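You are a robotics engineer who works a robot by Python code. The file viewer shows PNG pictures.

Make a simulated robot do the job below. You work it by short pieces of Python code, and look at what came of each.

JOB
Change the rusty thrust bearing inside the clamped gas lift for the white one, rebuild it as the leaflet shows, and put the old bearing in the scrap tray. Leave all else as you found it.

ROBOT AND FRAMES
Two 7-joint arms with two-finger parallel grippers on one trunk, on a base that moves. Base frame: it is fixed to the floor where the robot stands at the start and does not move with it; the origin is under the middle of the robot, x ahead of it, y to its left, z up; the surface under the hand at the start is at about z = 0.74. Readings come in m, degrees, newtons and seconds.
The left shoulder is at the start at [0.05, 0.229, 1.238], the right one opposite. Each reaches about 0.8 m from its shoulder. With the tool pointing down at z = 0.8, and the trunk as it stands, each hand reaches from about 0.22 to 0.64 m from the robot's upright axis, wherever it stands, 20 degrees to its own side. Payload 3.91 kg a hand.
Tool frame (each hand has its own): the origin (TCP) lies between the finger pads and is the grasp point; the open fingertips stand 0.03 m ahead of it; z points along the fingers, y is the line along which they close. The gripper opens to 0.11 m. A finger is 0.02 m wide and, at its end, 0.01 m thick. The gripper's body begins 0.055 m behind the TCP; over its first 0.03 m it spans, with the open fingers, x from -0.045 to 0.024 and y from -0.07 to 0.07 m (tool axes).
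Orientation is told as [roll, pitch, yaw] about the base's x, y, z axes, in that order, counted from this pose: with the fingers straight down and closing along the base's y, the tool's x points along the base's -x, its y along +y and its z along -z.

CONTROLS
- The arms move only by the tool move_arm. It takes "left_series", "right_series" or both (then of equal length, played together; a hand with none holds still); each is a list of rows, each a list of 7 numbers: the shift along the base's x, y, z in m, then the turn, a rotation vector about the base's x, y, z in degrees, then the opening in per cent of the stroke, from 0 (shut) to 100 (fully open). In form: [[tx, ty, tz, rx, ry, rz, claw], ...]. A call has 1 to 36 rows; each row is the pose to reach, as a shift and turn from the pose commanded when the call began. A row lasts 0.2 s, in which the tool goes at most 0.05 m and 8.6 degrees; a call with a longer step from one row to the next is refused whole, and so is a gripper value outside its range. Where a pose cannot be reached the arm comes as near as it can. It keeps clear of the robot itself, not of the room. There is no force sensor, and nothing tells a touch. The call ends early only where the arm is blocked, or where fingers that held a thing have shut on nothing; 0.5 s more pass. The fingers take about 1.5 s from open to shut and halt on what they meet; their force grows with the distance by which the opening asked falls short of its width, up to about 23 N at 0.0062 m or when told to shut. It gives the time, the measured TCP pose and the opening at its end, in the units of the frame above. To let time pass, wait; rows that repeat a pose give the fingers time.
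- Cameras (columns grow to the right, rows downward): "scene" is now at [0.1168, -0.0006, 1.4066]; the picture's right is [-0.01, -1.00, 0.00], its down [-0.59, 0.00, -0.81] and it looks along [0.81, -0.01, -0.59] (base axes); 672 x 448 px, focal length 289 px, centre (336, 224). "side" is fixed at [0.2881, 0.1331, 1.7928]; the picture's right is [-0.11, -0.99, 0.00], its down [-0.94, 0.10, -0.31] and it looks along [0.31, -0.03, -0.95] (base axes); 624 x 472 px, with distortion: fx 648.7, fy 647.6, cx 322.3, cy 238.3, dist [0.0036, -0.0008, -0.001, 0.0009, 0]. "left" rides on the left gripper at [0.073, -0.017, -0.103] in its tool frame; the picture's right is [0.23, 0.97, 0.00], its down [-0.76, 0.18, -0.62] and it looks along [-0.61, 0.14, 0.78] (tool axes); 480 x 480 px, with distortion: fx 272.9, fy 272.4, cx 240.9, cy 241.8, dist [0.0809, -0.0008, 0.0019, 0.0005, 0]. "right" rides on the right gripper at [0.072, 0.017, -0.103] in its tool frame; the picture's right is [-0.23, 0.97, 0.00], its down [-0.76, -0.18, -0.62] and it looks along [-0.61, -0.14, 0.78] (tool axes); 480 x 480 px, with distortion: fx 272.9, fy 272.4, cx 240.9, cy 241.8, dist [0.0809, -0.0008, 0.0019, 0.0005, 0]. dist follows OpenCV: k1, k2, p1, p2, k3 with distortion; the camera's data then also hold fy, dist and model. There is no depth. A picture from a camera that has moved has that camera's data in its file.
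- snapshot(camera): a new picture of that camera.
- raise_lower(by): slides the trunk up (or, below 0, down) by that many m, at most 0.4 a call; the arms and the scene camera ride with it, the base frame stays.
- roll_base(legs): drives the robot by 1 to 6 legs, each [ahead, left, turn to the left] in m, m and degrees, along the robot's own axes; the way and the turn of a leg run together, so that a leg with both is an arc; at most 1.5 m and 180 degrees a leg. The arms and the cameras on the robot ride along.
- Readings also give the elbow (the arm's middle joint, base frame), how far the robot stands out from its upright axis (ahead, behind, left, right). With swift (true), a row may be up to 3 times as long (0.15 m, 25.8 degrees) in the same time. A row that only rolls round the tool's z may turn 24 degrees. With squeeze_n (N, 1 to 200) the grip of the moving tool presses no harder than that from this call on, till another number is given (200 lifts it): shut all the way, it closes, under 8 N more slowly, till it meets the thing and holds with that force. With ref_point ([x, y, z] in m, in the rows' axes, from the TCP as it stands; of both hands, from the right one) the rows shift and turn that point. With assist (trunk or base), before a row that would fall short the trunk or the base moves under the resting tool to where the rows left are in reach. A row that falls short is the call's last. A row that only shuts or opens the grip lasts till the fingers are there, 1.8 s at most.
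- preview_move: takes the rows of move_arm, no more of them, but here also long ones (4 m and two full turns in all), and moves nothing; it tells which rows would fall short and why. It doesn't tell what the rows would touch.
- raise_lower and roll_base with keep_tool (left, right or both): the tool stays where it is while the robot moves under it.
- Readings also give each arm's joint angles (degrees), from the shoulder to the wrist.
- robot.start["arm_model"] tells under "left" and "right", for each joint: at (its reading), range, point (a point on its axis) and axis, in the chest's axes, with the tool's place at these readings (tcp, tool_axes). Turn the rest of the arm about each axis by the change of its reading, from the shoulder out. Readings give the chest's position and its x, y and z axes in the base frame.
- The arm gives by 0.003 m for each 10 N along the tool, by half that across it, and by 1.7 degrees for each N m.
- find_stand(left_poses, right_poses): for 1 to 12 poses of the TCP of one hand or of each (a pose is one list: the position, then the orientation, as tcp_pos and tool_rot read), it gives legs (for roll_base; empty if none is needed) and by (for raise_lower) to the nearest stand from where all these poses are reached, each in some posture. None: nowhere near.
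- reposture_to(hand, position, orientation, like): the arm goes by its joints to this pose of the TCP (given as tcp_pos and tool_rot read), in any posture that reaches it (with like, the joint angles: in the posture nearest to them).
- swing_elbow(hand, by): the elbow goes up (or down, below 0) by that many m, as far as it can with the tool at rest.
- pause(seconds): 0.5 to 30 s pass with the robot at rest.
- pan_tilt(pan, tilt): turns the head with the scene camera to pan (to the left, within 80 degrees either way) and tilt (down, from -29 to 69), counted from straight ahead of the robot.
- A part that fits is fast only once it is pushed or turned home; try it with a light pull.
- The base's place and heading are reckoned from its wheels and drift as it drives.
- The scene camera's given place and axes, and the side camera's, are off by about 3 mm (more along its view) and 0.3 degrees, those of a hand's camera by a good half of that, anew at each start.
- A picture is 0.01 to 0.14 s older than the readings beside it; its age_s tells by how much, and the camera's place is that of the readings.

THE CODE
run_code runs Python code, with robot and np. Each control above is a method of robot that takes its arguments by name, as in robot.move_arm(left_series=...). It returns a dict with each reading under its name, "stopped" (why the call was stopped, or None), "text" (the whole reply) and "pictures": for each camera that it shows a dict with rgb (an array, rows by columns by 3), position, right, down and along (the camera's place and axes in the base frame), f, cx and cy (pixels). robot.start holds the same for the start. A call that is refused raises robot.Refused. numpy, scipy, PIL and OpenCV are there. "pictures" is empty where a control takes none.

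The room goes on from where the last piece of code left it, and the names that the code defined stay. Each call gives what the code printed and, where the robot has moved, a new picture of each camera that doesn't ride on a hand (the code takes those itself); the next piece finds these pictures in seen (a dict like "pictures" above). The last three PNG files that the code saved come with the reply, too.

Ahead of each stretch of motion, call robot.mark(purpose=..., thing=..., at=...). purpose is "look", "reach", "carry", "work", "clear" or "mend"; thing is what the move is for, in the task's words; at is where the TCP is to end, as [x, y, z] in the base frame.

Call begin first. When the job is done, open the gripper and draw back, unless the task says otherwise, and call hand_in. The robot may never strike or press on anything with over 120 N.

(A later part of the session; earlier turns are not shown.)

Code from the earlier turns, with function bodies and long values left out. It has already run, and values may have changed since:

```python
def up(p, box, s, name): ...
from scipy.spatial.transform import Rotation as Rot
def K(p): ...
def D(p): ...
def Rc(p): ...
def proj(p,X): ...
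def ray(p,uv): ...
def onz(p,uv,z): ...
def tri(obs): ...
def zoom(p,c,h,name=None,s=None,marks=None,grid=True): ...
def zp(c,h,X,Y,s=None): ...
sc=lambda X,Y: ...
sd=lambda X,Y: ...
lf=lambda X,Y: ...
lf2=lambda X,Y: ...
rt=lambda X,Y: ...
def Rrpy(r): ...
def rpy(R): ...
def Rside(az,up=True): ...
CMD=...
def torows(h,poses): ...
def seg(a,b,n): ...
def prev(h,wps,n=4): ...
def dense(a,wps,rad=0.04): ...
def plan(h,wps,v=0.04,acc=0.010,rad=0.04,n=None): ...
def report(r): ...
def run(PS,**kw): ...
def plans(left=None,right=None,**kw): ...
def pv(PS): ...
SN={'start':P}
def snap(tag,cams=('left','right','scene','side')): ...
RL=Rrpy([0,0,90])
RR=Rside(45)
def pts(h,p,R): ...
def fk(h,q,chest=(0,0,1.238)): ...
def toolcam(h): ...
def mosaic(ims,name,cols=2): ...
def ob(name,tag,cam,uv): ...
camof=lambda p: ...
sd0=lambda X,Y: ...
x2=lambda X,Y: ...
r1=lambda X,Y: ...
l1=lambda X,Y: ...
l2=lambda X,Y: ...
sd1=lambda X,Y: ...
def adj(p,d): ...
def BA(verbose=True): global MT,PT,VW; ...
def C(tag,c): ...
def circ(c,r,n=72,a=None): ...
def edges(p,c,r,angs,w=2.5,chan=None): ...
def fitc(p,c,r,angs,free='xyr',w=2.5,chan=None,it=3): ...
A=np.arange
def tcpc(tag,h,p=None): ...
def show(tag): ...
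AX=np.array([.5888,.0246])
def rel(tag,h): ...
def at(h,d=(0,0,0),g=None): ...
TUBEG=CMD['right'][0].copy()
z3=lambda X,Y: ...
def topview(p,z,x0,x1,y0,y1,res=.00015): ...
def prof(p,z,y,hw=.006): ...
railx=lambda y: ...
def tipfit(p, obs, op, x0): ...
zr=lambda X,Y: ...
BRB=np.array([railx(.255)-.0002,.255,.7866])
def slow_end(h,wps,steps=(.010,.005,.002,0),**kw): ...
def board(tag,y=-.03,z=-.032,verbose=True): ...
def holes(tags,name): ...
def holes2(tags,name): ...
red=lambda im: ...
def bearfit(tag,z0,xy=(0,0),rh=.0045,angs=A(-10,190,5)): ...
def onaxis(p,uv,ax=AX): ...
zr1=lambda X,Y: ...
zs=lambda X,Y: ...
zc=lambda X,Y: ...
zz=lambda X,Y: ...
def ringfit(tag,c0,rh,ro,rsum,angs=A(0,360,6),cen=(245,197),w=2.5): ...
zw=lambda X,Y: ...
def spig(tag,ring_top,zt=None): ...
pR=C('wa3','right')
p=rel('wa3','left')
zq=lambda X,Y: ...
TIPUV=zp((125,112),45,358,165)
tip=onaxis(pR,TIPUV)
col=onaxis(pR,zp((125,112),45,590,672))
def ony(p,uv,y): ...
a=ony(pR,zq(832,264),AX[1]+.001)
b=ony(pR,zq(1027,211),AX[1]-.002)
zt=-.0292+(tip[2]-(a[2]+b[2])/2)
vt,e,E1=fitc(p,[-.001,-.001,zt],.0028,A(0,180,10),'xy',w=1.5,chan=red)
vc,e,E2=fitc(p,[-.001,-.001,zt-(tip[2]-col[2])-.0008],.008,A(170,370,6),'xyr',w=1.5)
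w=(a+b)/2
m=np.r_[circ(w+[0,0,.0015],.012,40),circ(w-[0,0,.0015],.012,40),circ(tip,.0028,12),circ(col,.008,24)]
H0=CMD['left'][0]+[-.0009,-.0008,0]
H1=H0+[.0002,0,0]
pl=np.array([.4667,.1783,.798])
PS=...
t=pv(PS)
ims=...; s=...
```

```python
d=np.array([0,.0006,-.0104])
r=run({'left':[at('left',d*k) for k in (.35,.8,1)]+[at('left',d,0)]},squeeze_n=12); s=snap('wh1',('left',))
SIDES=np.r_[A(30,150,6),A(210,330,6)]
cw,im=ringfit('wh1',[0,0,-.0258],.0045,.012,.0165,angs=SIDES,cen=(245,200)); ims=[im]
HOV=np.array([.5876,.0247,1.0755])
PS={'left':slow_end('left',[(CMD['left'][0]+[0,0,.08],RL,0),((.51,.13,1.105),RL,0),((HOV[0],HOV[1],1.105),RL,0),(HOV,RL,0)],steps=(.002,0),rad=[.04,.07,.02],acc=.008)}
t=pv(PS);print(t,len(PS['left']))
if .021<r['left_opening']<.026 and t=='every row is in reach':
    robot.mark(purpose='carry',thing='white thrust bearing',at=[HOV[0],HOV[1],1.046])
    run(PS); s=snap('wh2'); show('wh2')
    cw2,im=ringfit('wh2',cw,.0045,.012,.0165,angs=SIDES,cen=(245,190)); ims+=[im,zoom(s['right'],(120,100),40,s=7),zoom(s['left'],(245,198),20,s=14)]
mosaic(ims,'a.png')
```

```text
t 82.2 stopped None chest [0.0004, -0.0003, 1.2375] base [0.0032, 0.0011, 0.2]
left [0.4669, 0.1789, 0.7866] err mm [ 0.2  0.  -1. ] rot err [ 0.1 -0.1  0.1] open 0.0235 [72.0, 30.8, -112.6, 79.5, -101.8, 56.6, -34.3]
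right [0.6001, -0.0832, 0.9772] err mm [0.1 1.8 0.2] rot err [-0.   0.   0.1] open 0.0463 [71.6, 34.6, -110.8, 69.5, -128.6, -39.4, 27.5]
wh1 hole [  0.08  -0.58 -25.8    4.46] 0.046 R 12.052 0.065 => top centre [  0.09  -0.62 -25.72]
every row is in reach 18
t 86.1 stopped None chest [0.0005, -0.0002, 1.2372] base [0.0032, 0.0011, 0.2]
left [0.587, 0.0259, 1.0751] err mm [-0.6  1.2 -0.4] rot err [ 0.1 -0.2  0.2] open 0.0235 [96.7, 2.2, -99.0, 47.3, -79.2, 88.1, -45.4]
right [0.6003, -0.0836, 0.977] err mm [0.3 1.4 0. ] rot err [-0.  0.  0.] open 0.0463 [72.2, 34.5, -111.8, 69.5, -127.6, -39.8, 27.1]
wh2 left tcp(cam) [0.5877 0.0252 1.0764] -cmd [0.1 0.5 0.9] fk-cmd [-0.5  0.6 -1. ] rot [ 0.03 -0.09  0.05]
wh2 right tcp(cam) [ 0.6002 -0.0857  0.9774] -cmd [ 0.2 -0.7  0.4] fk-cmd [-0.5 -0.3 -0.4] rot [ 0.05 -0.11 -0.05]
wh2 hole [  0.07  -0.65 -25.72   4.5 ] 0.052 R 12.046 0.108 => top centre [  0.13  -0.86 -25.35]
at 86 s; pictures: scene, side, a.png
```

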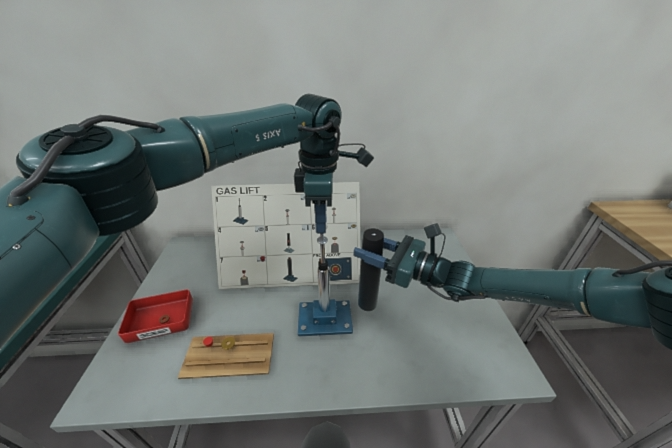

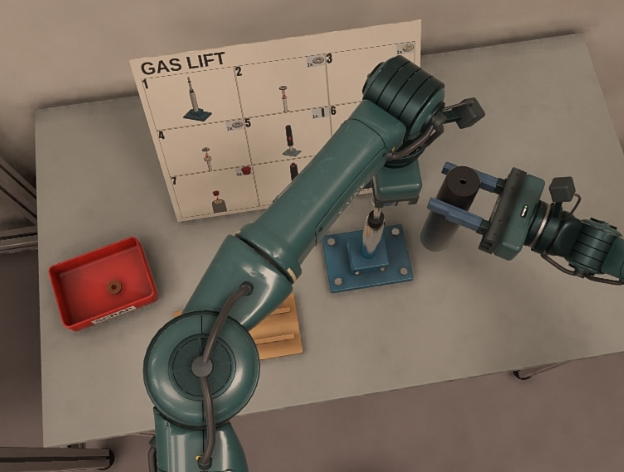

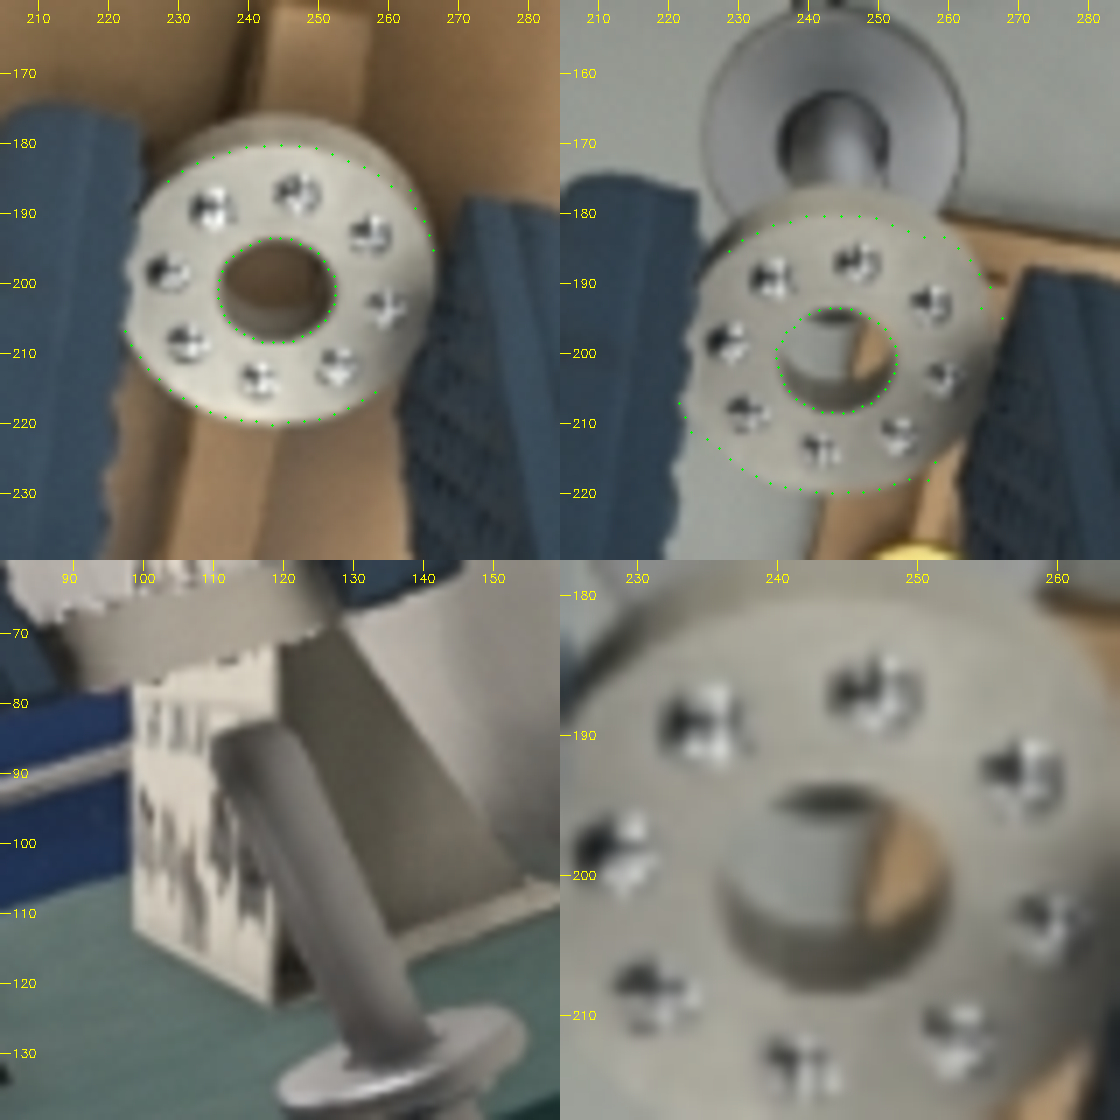

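```python
pR=C('wh2','right'); p=rel('wh2','left')
zq=lambda X,Y:zp((120,100),40,X,Y-560,7)
tip=ony(pR,zq(254,725),AX[1]); a=ony(pR,zq(84,689),AX[1]+.0015);b=ony(pR,zq(340,619),AX[1]-.0015); print(tip,a,b,(a+b)/2)
zt=-.0257-.0046+(tip[2]-(a[2]+b[2])/2); print('tip rel z',zt)
# washer on the collar against the spigot (picture wa5)
p5=rel('wa5','left')
v5,e,E=fitc(p5,onz(p5,zp((245,200),40,270,482,7),-.0013),.0028,A(0,360,15),'xyr',w=1.5,chan=red);print('tip wa5',v5*1e3,e)
w5,e,E=fitc(p5,[*v5[:2],-.0295],.012,A(170,370,6),'xyr',w=2,chan=red);print('washer wa5',w5*1e3,e)
h5,e,E=fitc(p5,[*v5[:2],-.0283],.005,np.r_[A(160,220,8),A(320,380,8)],'xyr',w=2,chan=red);print('washer hole wa5',h5*1e3,e)
w6,e,E1=fitc(p,[0,-.001,zt-.0282],.012,A(170,370,6),'xyr',w=2,chan=red);print('washer now',w6*1e3,e)
h6,e,E2=fitc(p,[0,-.001,zt-.027],.005,np.r_[A(160,220,8),A(320,380,8)],'xyr',w=2,chan=red);print('washer hole now',h6*1e3,e)
print('tip far edge',onz(p,zp((245,198),20,835-560,816-560,14),zt)*1e3)
zoom(p,(245,185),40,'a.png',s=9,marks=np.r_[E1,E2,proj(p,circ([cw[0],cw[1],zt],.0028,18))])
```

```text
[0.5895 0.0246 1.0398] [0.5782 0.0261 1.0452] [0.5999 0.0231 1.0451] [0.589  0.0246 1.0451]
tip rel z -0.03561284234310525
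tip wa5 [ 0.5509 -0.2444 -1.3     2.7481] 0.049
washer wa5 [  0.8989  -1.3051 -29.5     11.6649] 0.098
washer hole wa5 [  0.6247  -0.4523 -28.3      5.1126] 0.039
washer now [  0.5656  -1.8843 -63.8128  11.8323] 0.092
washer hole now [  0.1994  -1.2595 -62.6128   5.1406] 0.063
tip far edge [ -0.5941   1.5424 -35.6128]
at 86 s; pictures: a.png
```

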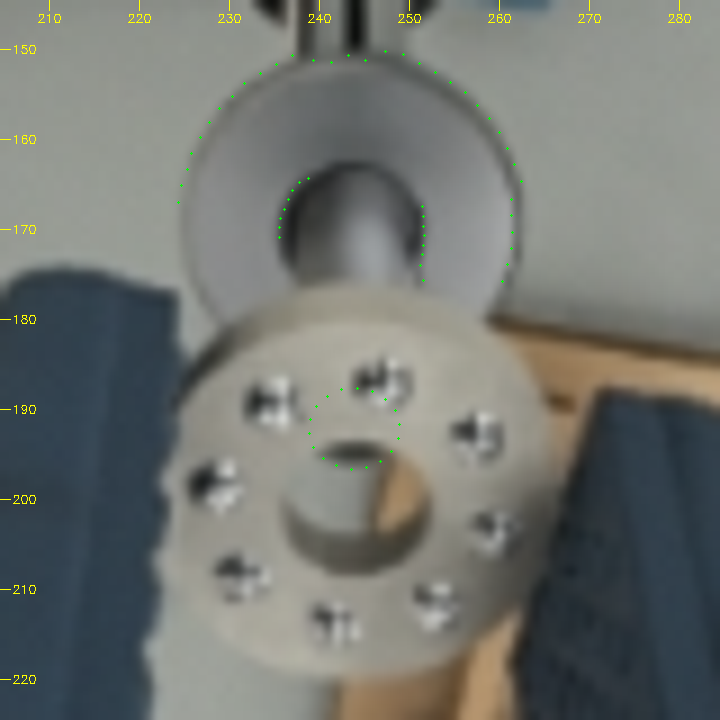

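```python
H0=CMD['left'][0]+[.0001,-.0003,0]
run({'left':[(H0-[0,0,z],RL,0) for z in (.002,.005,.008,.012)]}); s=snap('wh3')
mosaic([zoom(s['left'],(245,195),40,s=8),zoom(s['right'],(125,105),40,s=8)],'a.png')
```

```text
t 87.3 stopped None chest [0.0005, -0.0002, 1.2372] base [0.0032, 0.0011, 0.2]
left [0.5879, 0.0256, 1.0619] err mm [ 0.2  1.2 -1.6] rot err [ 0.1 -0.1  0.2] open 0.0235 [95.5, 1.9, -99.5, 46.9, -79.8, 87.1, -45.6]
right [0.6002, -0.0835, 0.977] err mm [0.2 1.5 0. ] rot err [-0.  0.  0.] open 0.0463 [72.2, 34.5, -111.8, 69.5, -127.6, -39.8, 27.1]
at 87 s; pictures: scene, side, a.png
```

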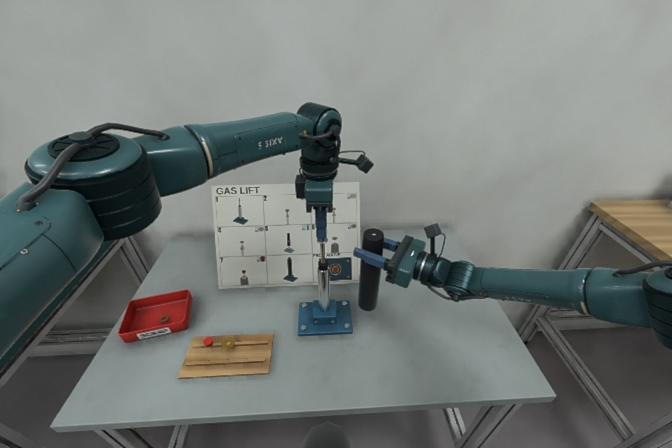

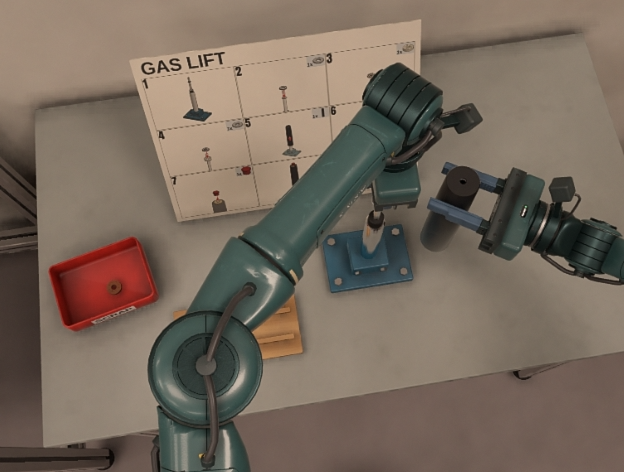

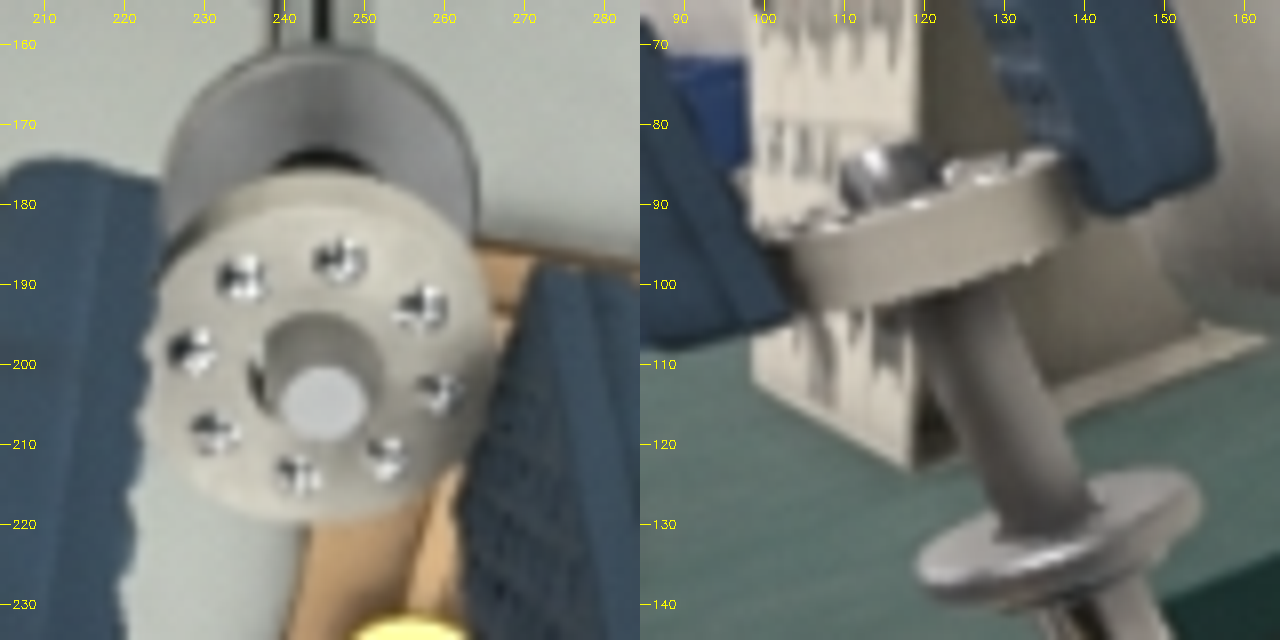

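```python
H1=H0+[-.0004,0,0]
run({'left':[(H1-[0,0,z],RL,0) for z in (.016,.021,.026,.029,.0304)]}); s0=snap('wh4')
robot.mark(purpose='clear',thing='white thrust bearing',at=CMD['left'][0].tolist())
run({'left':[at('left',g=38)]}); s=snap('wh5')
mosaic([zoom(s0['left'],(245,200),40,s=7),zoom(s0['right'],(130,115),40,s=7),zoom(s['left'],(245,200),40,s=7),zoom(s['right'],(130,115),40,s=7)],'a.png')
holes2(['tu1','ru0','wh5'],'b.png')
def tubepose(tag):
    p=rel(tag,'right'); R=tcpc(tag,'right')[1]; q=adj(toolcam('right'),MT['right']); q=dict(q); q['rgb']=p['rgb']
    q['position']=RR@q['position']
    for k in ('right','down','along'): q[k]=RR@q[k]
    vh,e,E=fitc(q,[0,0,.04],.0045,A(0,360,10),'xyr',w=2,chan=red)
    # silhouette of the two sides at two heights
    o=q['position']; out=[]
    for z in (.034,.02,-.012):
        dv=-o[:2]; a0=np.degrees(np.arctan2(dv[1],dv[0])); da=90+np.degrees(np.arcsin(.0225/np.linalg.norm(dv)))
        out.append(proj(q,circ([0,0,z],.0225,a=[a0+da,a0-da])))
    print(tag,'hole px',proj(q,vh[:3])[0].round(2),(vh*1e3).round(2)); return q
for t in ('tu1','tu2','tu4','ru0','wh5'): q=tubepose(t)
```

```text
t 88.9 stopped None chest [0.0005, -0.0003, 1.2372] base [0.0032, 0.0011, 0.2]
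left [0.5871, 0.0245, 1.0431] err mm [-0.2  0.1 -2. ] rot err [ 0.1 -0.1  0.1] open 0.0235 [93.9, 2.1, -100.1, 47.6, -80.6, 85.3, -45.1]
right [0.6003, -0.0836, 0.977] err mm [0.3 1.4 0. ] rot err [0.02 0.1  0.1 ] open 0.0463 [72.2, 34.5, -111.8, 69.5, -127.6, -39.8, 27.1]
t 89.4 stopped None chest [0.0004, -0.0003, 1.2372] base [0.0032, 0.0011, 0.2]
left [0.5875, 0.0246, 1.043] err mm [ 0.2  0.2 -2.1] rot err [ 0.1 -0.2  0.2] open 0.0421 [93.9, 2.0, -100.1, 47.4, -80.6, 85.3, -45.2]
right [0.6002, -0.0836, 0.9771] err mm [0.2 1.4 0.1] rot err [-0.   0.   0.1] open 0.0463 [72.2, 34.5, -111.8, 69.5, -127.5, -39.8, 27.1]
tu1 hole px [218.74 151.48] [-0.51 -0.6  40.    4.39]
tu2 hole px [219.93 151.59] [-0.45 -1.26 40.    4.3 ]
tu4 hole px [219.89 150.95] [ 0.01 -0.72 40.    4.29]
ru0 hole px [219.27 149.91] [ 0.7   0.44 40.    4.33]
wh5 hole px [219.24 149.98] [ 0.64  0.4  40.    4.33]
at 89 s; pictures: scene, side, a.png, b.png
```

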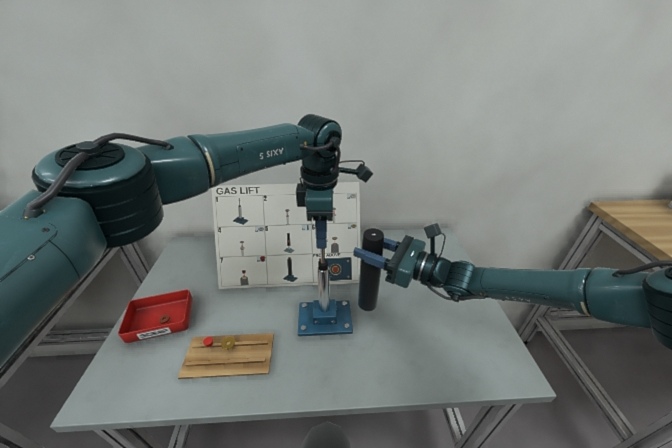

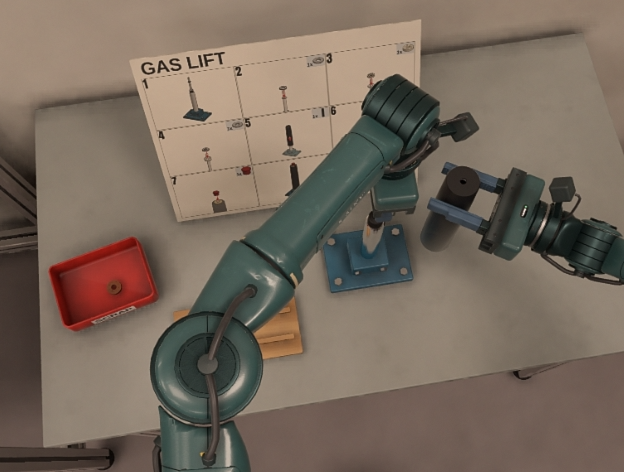

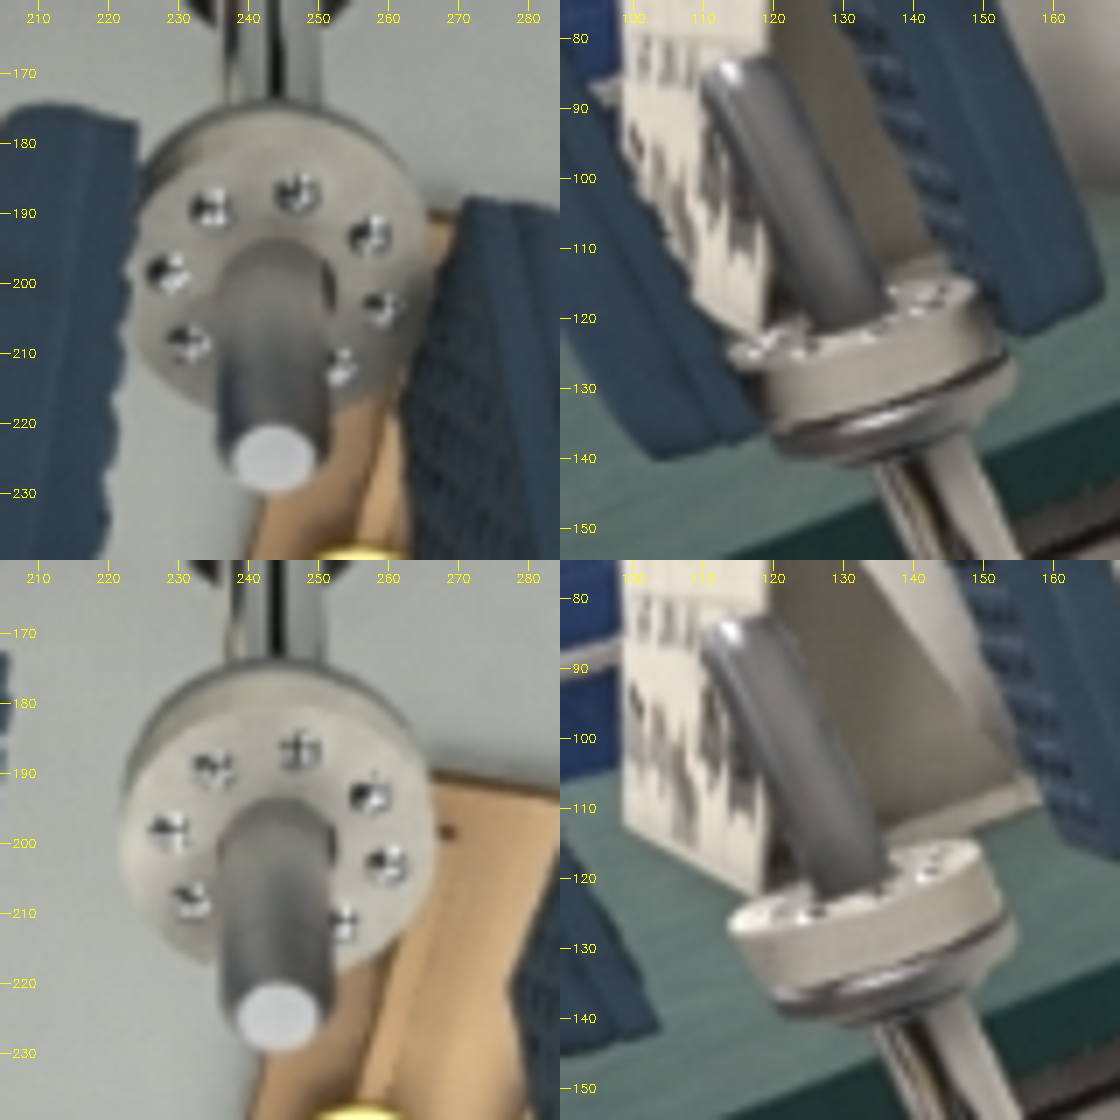

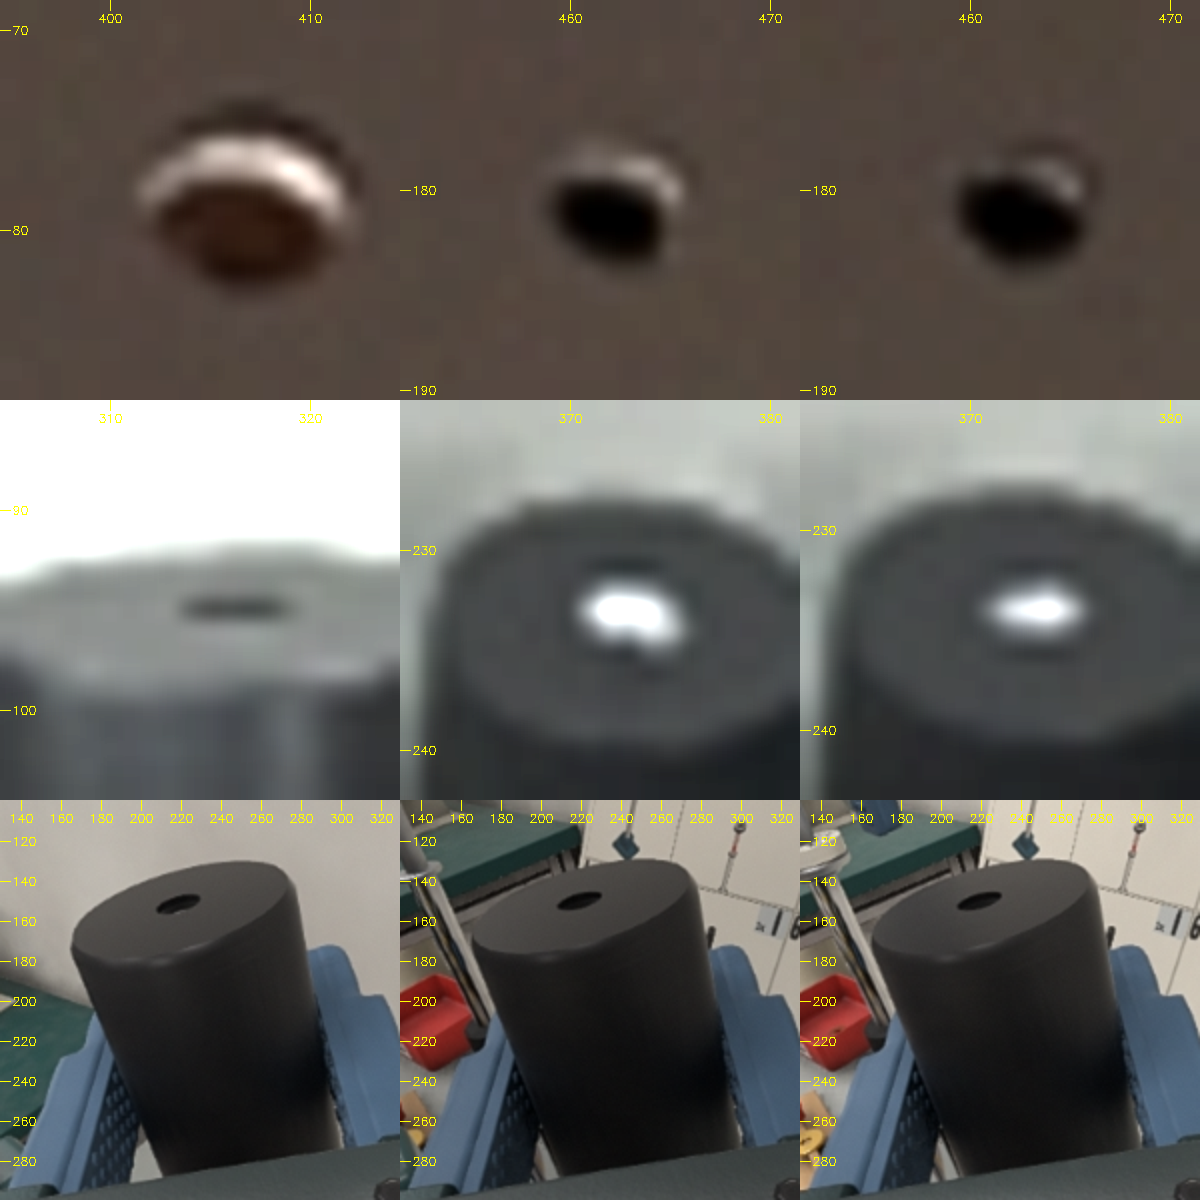

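```python
c0=CMD['left'][0]
plb=np.array([BRB[0]-.0003,BRB[1]-.0003,.797])
PLf=plan('left',[((c0[0],c0[1],1.097),RL,39),((.545,.15,1.085),RL,39),((plb[0],plb[1],.89),RL,39),(plb,RL,39)],rad=[.02,.07,.06],acc=.008)
pr=TUBEG+[0,0,.252]
PR=[at('right')]*6+plan('right',[((.597,-.07,1.258),Rside(48),0),((pr[0],pr[1],1.258),RR,0),(pr,RR,0)],rad=[.035,.01],v=.035,acc=.006)
n=max(len(PR),len(PLf)); PS={'right':PR+[PR[-1]]*(n-len(PR)),'left':PLf+[PLf[-1]]*(n-len(PLf))}
print([round(float(np.min(np.linalg.norm(pts('left',*a[:2])[:,None]-pts('right',*b[:2])[None],axis=2))),3) for a,b in zip(PS['left'],PS['right'])])
print(np.array([p[0] for p in PR[-10:]]))
t=pv(PS);print(t,n)
if t=='every row is in reach':
    robot.mark(purpose='carry',thing='outer tube with the upper washer',at=pr.tolist())
    run(PS); s=snap('ti0'); show('ti0')
    def tubemeas(tag):
        ps=C(tag,'scene');pd=C(tag,'side'); z=SN[tag]['cmd']['right'][0][2]
        v3,e,E3=fitc(ps,[.5888,.0245,z+.039],.0225,A(-70,70,5),'yz');print(tag,'top scene',v3,e)
        vt,e,E0=fitc(pd,[.5888,.0245,v3[2]],.0225,A(-80,80,5),'xy');print('top side',vt,e)
        v1,e,E1=fitc(ps,[.5888,.0245,v3[2]-.2275],.0225,A(100,260,5),'yz');print('bot scene',v1,e)
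        v2,e,E2=fitc(pd,[.5888,.0245,v3[2]-.2275],.0225,A(90,240,5),'xy');print('bot side',v2,e)
        return [zoom(ps,(321,228),25,s=11,marks=E1),zoom(pd,(381,192),25,s=11,marks=E2)]
    mosaic(tubemeas('tu1')+tubemeas('ti0'),'a.png'); holes2(['tu1','ti0'],'b.png')
```

```text
[0.08, 0.087, 0.102, 0.125, 0.149, 0.172, 0.192, 0.202, 0.185, 0.179, 0.191, 0.221, 0.26, 0.301, 0.337, 0.362, 0.376, 0.361, 0.345, 0.333, 0.321, 0.314, 0.311]
[[ 0.5981 -0.0756  1.1534]
 [ 0.5978 -0.0738  1.1873]
 [ 0.5974 -0.072   1.2212]
 [ 0.5961 -0.0593  1.2513]
 [ 0.5933 -0.0294  1.258 ]
 [ 0.591  -0.0038  1.258 ]
 [ 0.5891  0.0162  1.258 ]
 [ 0.5883  0.0253  1.2489]
 [ 0.5883  0.0253  1.2402]
 [ 0.5883  0.0253  1.237 ]]
every row is in reach 23
t 94.5 stopped None chest [0.0004, -0.0002, 1.2368] base [0.0032, 0.0011, 0.2]
left [0.508, 0.2539, 0.797] err mm [ 0.5 -0.8  0. ] rot err [ 0.1 -0.2  0.1] open 0.0421 [72.4, 35.8, -109.8, 70.5, -94.9, 57.0, -51.1]
right [0.5886, 0.026, 1.2366] err mm [ 0.3  0.7 -0.4] rot err [ 0.25 -0.17  0.1 ] open 0.0463 [61.5, 24.2, -53.2, 100.4, -148.5, 30.9, 30.8]
ti0 left tcp(cam) [0.5069 0.2533 0.7972] -cmd [-0.6 -1.4  0.2] fk-cmd [-0.1 -0.4 -0.3] rot [ 0.17 -0.09  0.23]
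ti0 right tcp(cam) [0.5879 0.0254 1.2362] -cmd [-0.4  0.1 -0.8] fk-cmd [-0.2 -0.  -2.1] rot [ 0.08 -0.15  0.11]
tu1 top scene [0.5888 0.0244 1.2963 0.0225] 0.597
top side [0.5878 0.0244 1.2963 0.0225] 0.129
bot scene [0.5888 0.0238 1.0691 0.0225] 0.29
bot side [0.587  0.0248 1.0688 0.0225] 0.438
ti0 top scene [0.5888 0.0249 1.2767 0.0225] 0.494
top side [0.5868 0.0243 1.2767 0.0225] 0.114
bot scene [0.5888 0.0261 1.0488 0.0225] 0.263
bot side [0.5862 0.0262 1.0492 0.0225] 0.357
at 94 s; pictures: scene, side, a.png, b.png
```

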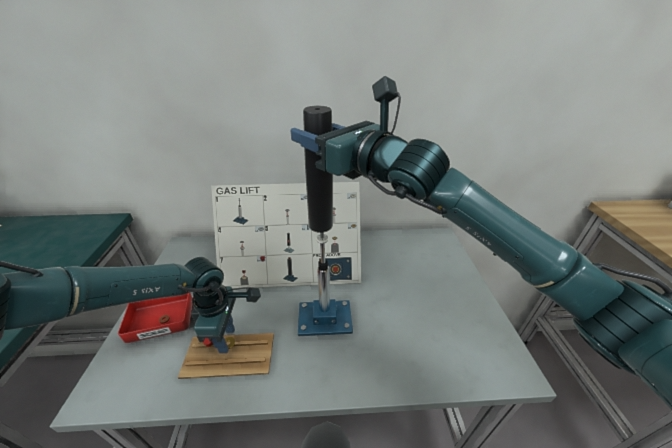

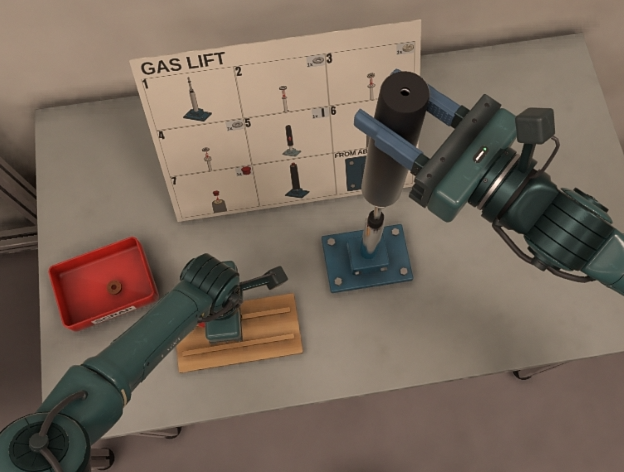

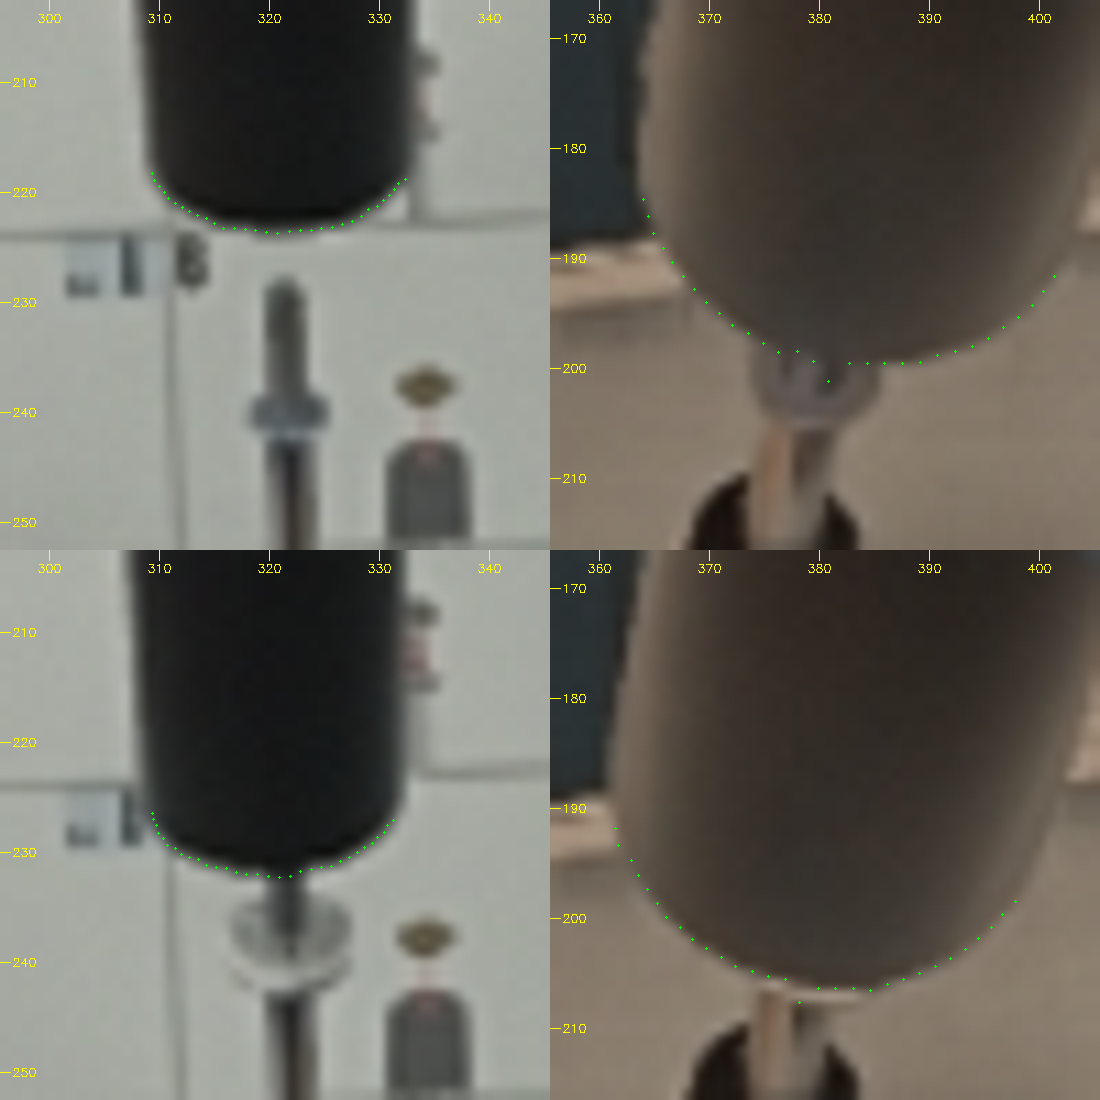

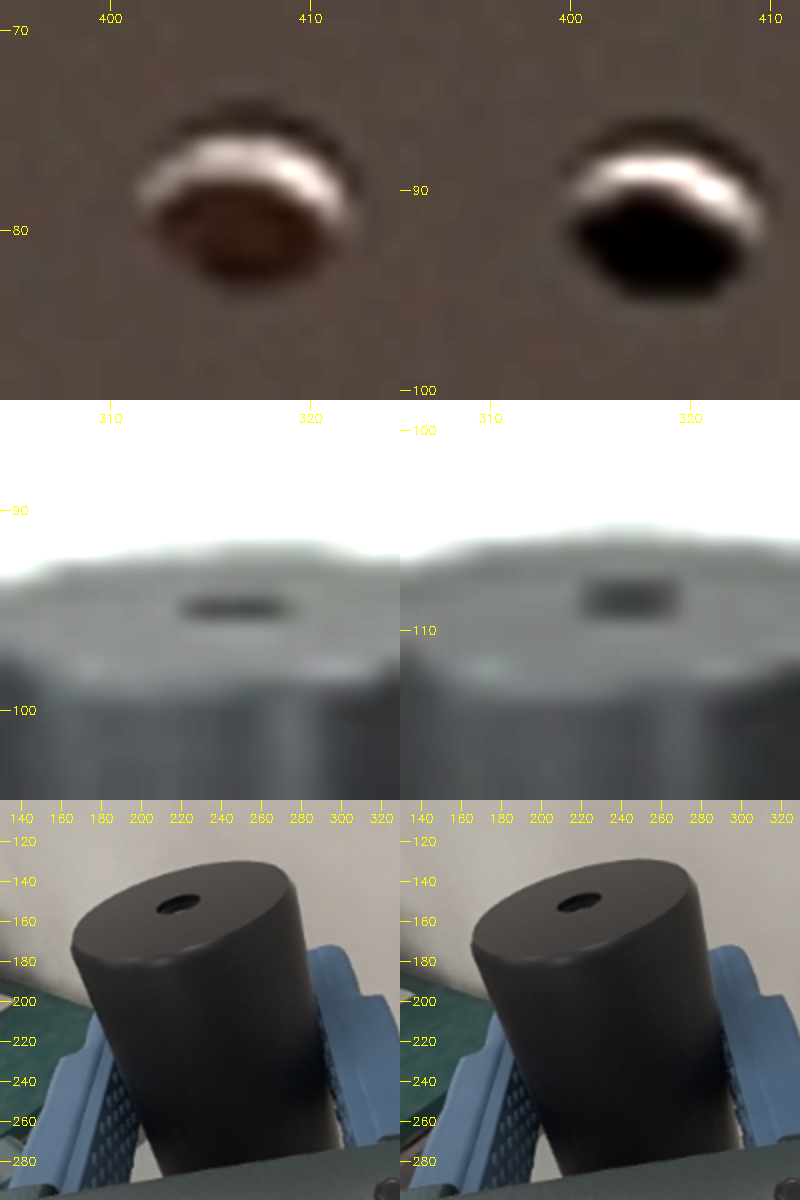

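```python
RRc=Rot.from_rotvec([-.3,0,0],degrees=True).as_matrix()@RR
T0=CMD['right'][0]+[.0009,-.0005,0]
robot.mark(purpose='carry',thing='outer tube with the upper washer',at=[T0[0],T0[1],.985])
PS={'right':[(T0-[0,0,z],RRc,0) for z in (.003,.009,.017,.025,.033,.042,.053,.066,.078,.086,.089)]}
print(pv({'right':PS['right']+[(T0-[0,0,z],RRc,0) for z in A(.1,.256,.02)]}))
run(PS); s=snap('ti1'); show('ti1')
def tubemeas(tag):
    ps=C(tag,'scene');pd=C(tag,'side'); z=SN[tag]['cmd']['right'][0][2]
    v3,e,E3=fitc(ps,[.5888,.0245,z+.0395],.0225,A(-80,80,5),'yz');print(tag,'top scene',v3,e)
    vt,e,E0=fitc(pd,[.5888,.0245,v3[2]],.0225,A(-80,80,5),'xy');print('top side',vt,e)
    v1,e,E1=fitc(ps,[.5888,.0245,v3[2]-.2275],.0225,A(100,260,5),'yz');print('bot scene',v1,e)
    v2,e,E2=fitc(pd,[.5888,.0245,v3[2]-.2275],.0225,A(90,240,5),'xy');print('bot side',v2,e)
    return [zoom(ps,E1.mean(0),25,s=11,marks=E1),zoom(pd,E2.mean(0),25,s=11,marks=E2)]
mosaic(tubemeas('ti1'),'a.png')
```

```text
every row is in reach
t 97.3 stopped None chest [0.0005, -0.0002, 1.2374] base [0.0032, 0.0011, 0.2]
left [0.508, 0.2538, 0.797] err mm [ 0.5 -0.9  0. ] rot err [ 0.1 -0.2  0.1] open 0.0421 [72.3, 35.7, -109.8, 70.4, -94.9, 57.0, -51.1]
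right [0.5901, 0.0235, 1.1466] err mm [ 0.9 -1.3 -1.4] rot err [ 0.   -0.04  0.1 ] open 0.0463 [46.7, 21.1, -48.4, 97.6, -149.9, 23.8, 18.1]
ti1 left tcp(cam) [0.5069 0.2532 0.7972] -cmd [-0.6 -1.5  0.2] fk-cmd [-0.4 -0.8 -0.5] rot [ 0.17 -0.08  0.22]
ti1 right tcp(cam) [0.5901 0.0235 1.1471] -cmd [ 0.9 -1.3 -0.9] fk-cmd [ 0.1 -0.2 -1.3] rot [-0.14 -0.18  0.06]
ti1 top scene [0.5888 0.0231 1.1875 0.0225] 0.525
top side [0.5886 0.0232 1.1875 0.0225] 0.206
bot scene [0.5888 0.0244 0.9608 0.0225] 0.557
bot side [0.5868 0.0235 0.96   0.0225] 0.856
at 97 s; pictures: scene, side, a.png
```

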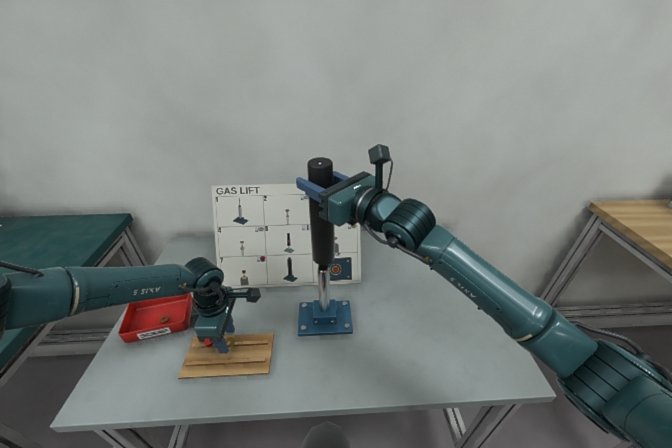

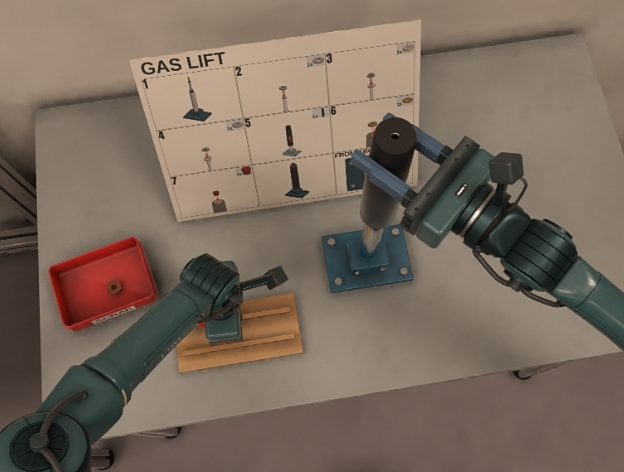

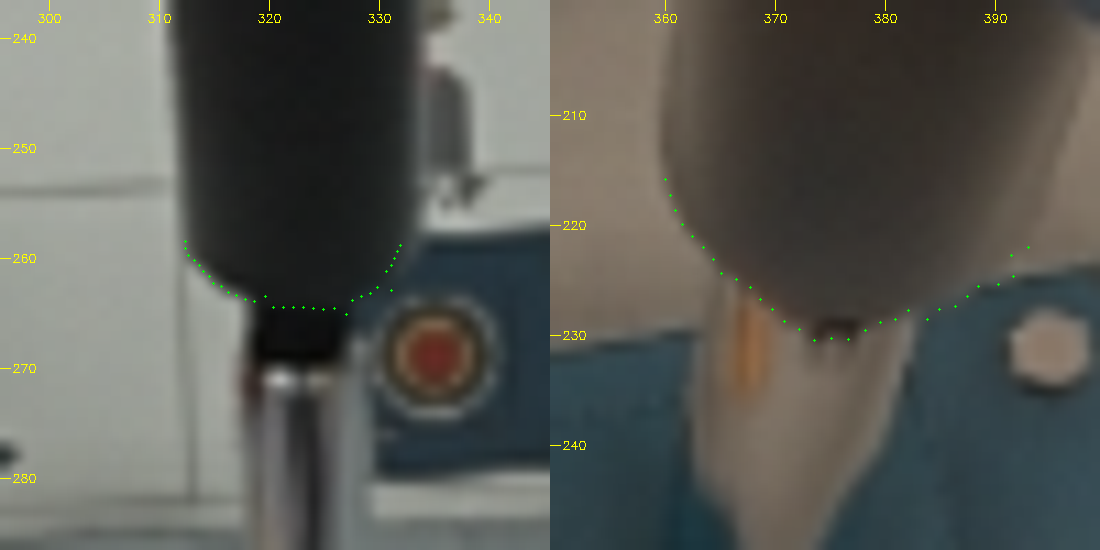

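```python
T1=CMD['right'][0]+[-.0004,.0007,0]
run({'right':[(T1-[0,0,z],RRc,0) for z in (.004,.011,.019,.027,.036,.048,.064,.082,.100,.115,.126,.133,.136)]}); s=snap('ti2'); show('ti2')
ims=tubemeas('ti2')
for t in ('br3','cap3'):
    pd=C(t,'side'); print(t,fitc(pd,[.5888,.0245,1.0245],.0225,np.r_[A(-110,-60,4),A(60,110,4)],'xy')[:2], 'tip',fitc(pd,[.5888,.0245,1.0395],.0028,A(0,360,20),'xy',w=1.5)[:2])
pd=C('ti2','side'); zt=tcpc('ti2','right')[0][2]-tcpc('br3','right')[0][2]+1.0245+.0002
v,e,E=fitc(pd,[.5888,.0245,zt],.0225,np.r_[A(-110,-60,4),A(60,110,4)],'xy'); print(v,e)
ims+=[zoom(pd,(383,188),25,s=11,marks=np.r_[E,proj(pd,circ([.5883,.0245,zt+.0005],.0045,16))]),zoom(SN['br3']['side'],(381,193),25,s=11,marks=proj(pd,np.r_[circ([.5883,.0245,1.025],.0045,16),circ([.5883,.0245,1.0395],.0028,12),circ([.5883,.0245,1.0245],.0225,36)]))]
mosaic(ims,'a.png'); q=tubepose('ti2'); show('br3')
```

```text
t 100.2 stopped None chest [0.0004, -0.0002, 1.237] base [0.0032, 0.0011, 0.2]
left [0.508, 0.2539, 0.797] err mm [ 0.5 -0.8  0. ] rot err [ 0.1 -0.2  0.1] open 0.0421 [72.3, 35.8, -109.8, 70.5, -94.9, 57.0, -51.1]
right [0.5891, 0.026, 1.0111] err mm [ 0.3  0.5 -0.9] rot err [ 0.01 -0.06  0.2 ] open 0.0463 [35.2, 18.5, -50.8, 84.6, -139.7, 5.4, -2.7]
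ti2 left tcp(cam) [0.5069 0.2533 0.7972] -cmd [-0.6 -1.4  0.2] fk-cmd [-0.8 -0.4 -0.9] rot [ 0.18 -0.09  0.23]
ti2 right tcp(cam) [0.5889 0.0237 1.012 ] -cmd [ 0.1 -1.8 -0. ] fk-cmd [-0.3 -0.9 -1.6] rot [-0.04 -0.16  0.01]
ti2 top scene [0.5888 0.0243 1.0504 0.0225] 0.321
top side [0.5874 0.0245 1.0504 0.0225] 0.244
bot scene [0.5888 0.0253 0.8219 0.0225] 0.289
bot side [0.5858 0.0254 0.8229 0.0225] 0.331
br3 (array([0.5866, 0.0246, 1.0245, 0.0225]), 0.215) tip (array([0.5884, 0.0239, 1.0395, 0.0028]), 0.118)
cap3 (array([0.5866, 0.0245, 1.0245, 0.0225]), 0.161) tip (array([0.5883, 0.0241, 1.0395, 0.0028]), 0.193)
[0.5862 0.0244 1.0515 0.0225] 0.522
ti2 hole px [219.59 150.94] [-0.02 -0.57 40.    4.45]
br3 left tcp(cam) [0.5078 0.2564 0.7872] -cmd [-0.   1.4  0.6] fk-cmd [ 0.   1.2 -0.3] rot [ 0.03 -0.03  0.09]
br3 right tcp(cam) [0.5887 0.0238 0.9851] -cmd [ 0.4 -1.5  0.1] fk-cmd [ 0.3 -0.3  0.5] rot [-0.03 -0.17 -0.17]
at 100 s; pictures: scene, side, a.png
```

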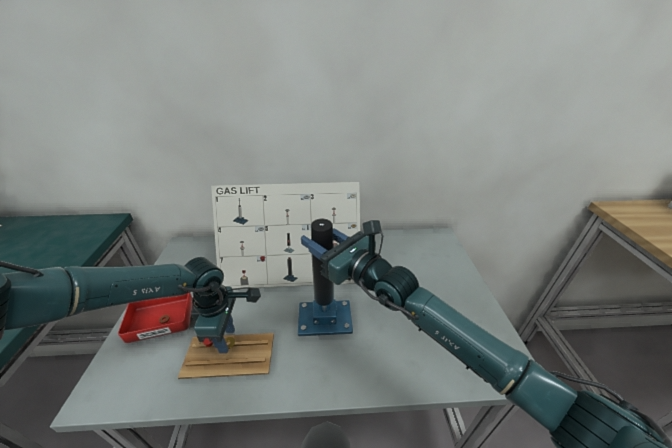

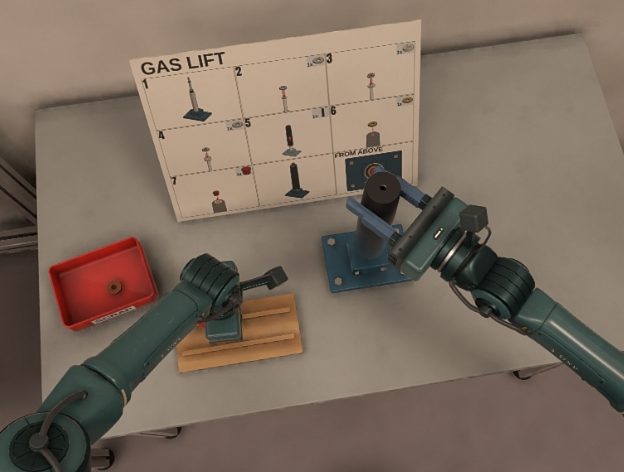

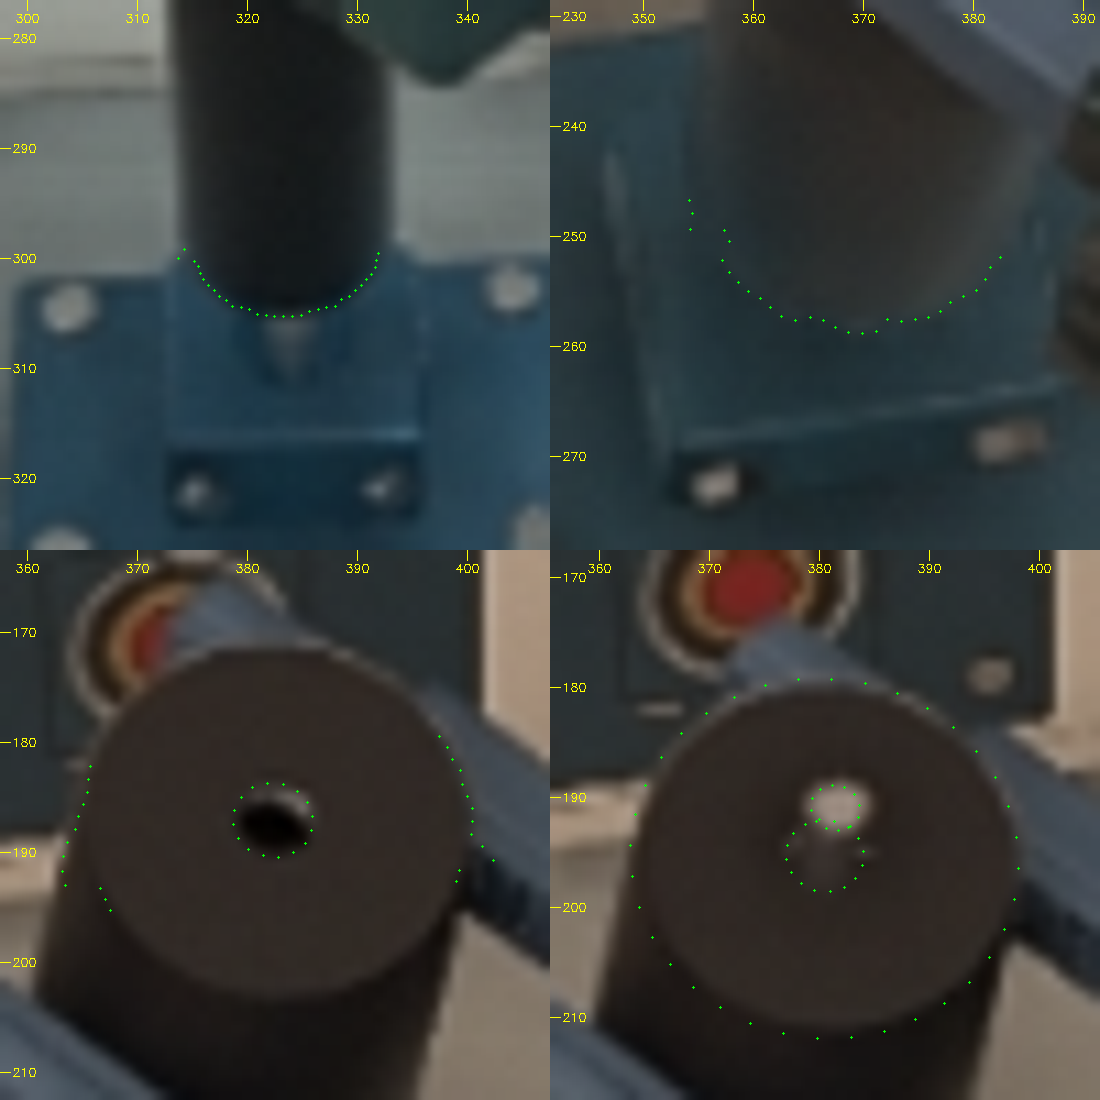

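```python
T2=CMD['right'][0].copy()
run({'right':[(T2-[0,0,z],RRc,0) for z in (.002,.005,.008,.011,.014,.017)]}); s=snap('ti3'); show('ti3')
cb,im=ringfit('ti3',[0,0,-.038],.005,.0155,.0205,cen=(245,190))
mosaic([zoom(s['right'],(220,145),70,s=4),im],'a.png')
```

```text
t 101.9 stopped None chest [0.0004, -0.0002, 1.237] base [0.0032, 0.0011, 0.2]
left [0.5079, 0.2539, 0.7969] err mm [ 0.4 -0.8 -0.1] rot err [ 0.1 -0.2  0.1] open 0.0421 [72.3, 35.8, -109.8, 70.5, -94.9, 57.0, -51.1]
right [0.5894, 0.0266, 0.9961] err mm [0.6 1.1 1.1] rot err [-0.09 -0.07  0.3 ] open 0.0463 [35.5, 18.6, -53.1, 82.2, -138.9, 2.2, -3.1]
ti3 left tcp(cam) [0.5069 0.2532 0.7971] -cmd [-0.6 -1.5  0.1] fk-cmd [-0.8 -0.4 -0.9] rot [ 0.18 -0.08  0.23]
ti3 right tcp(cam) [0.5896 0.0251 0.9943] -cmd [ 0.8 -0.4 -0.7] fk-cmd [-0.7  0.4 -0.2] rot [-0.11 -0.22  0.16]
ti3 hole [  0.33   0.07 -38.     5.08] 0.055 R 15.485 0.163 => top centre [  0.38  -0.15 -37.59]
at 102 s; pictures: scene, side, a.png
```

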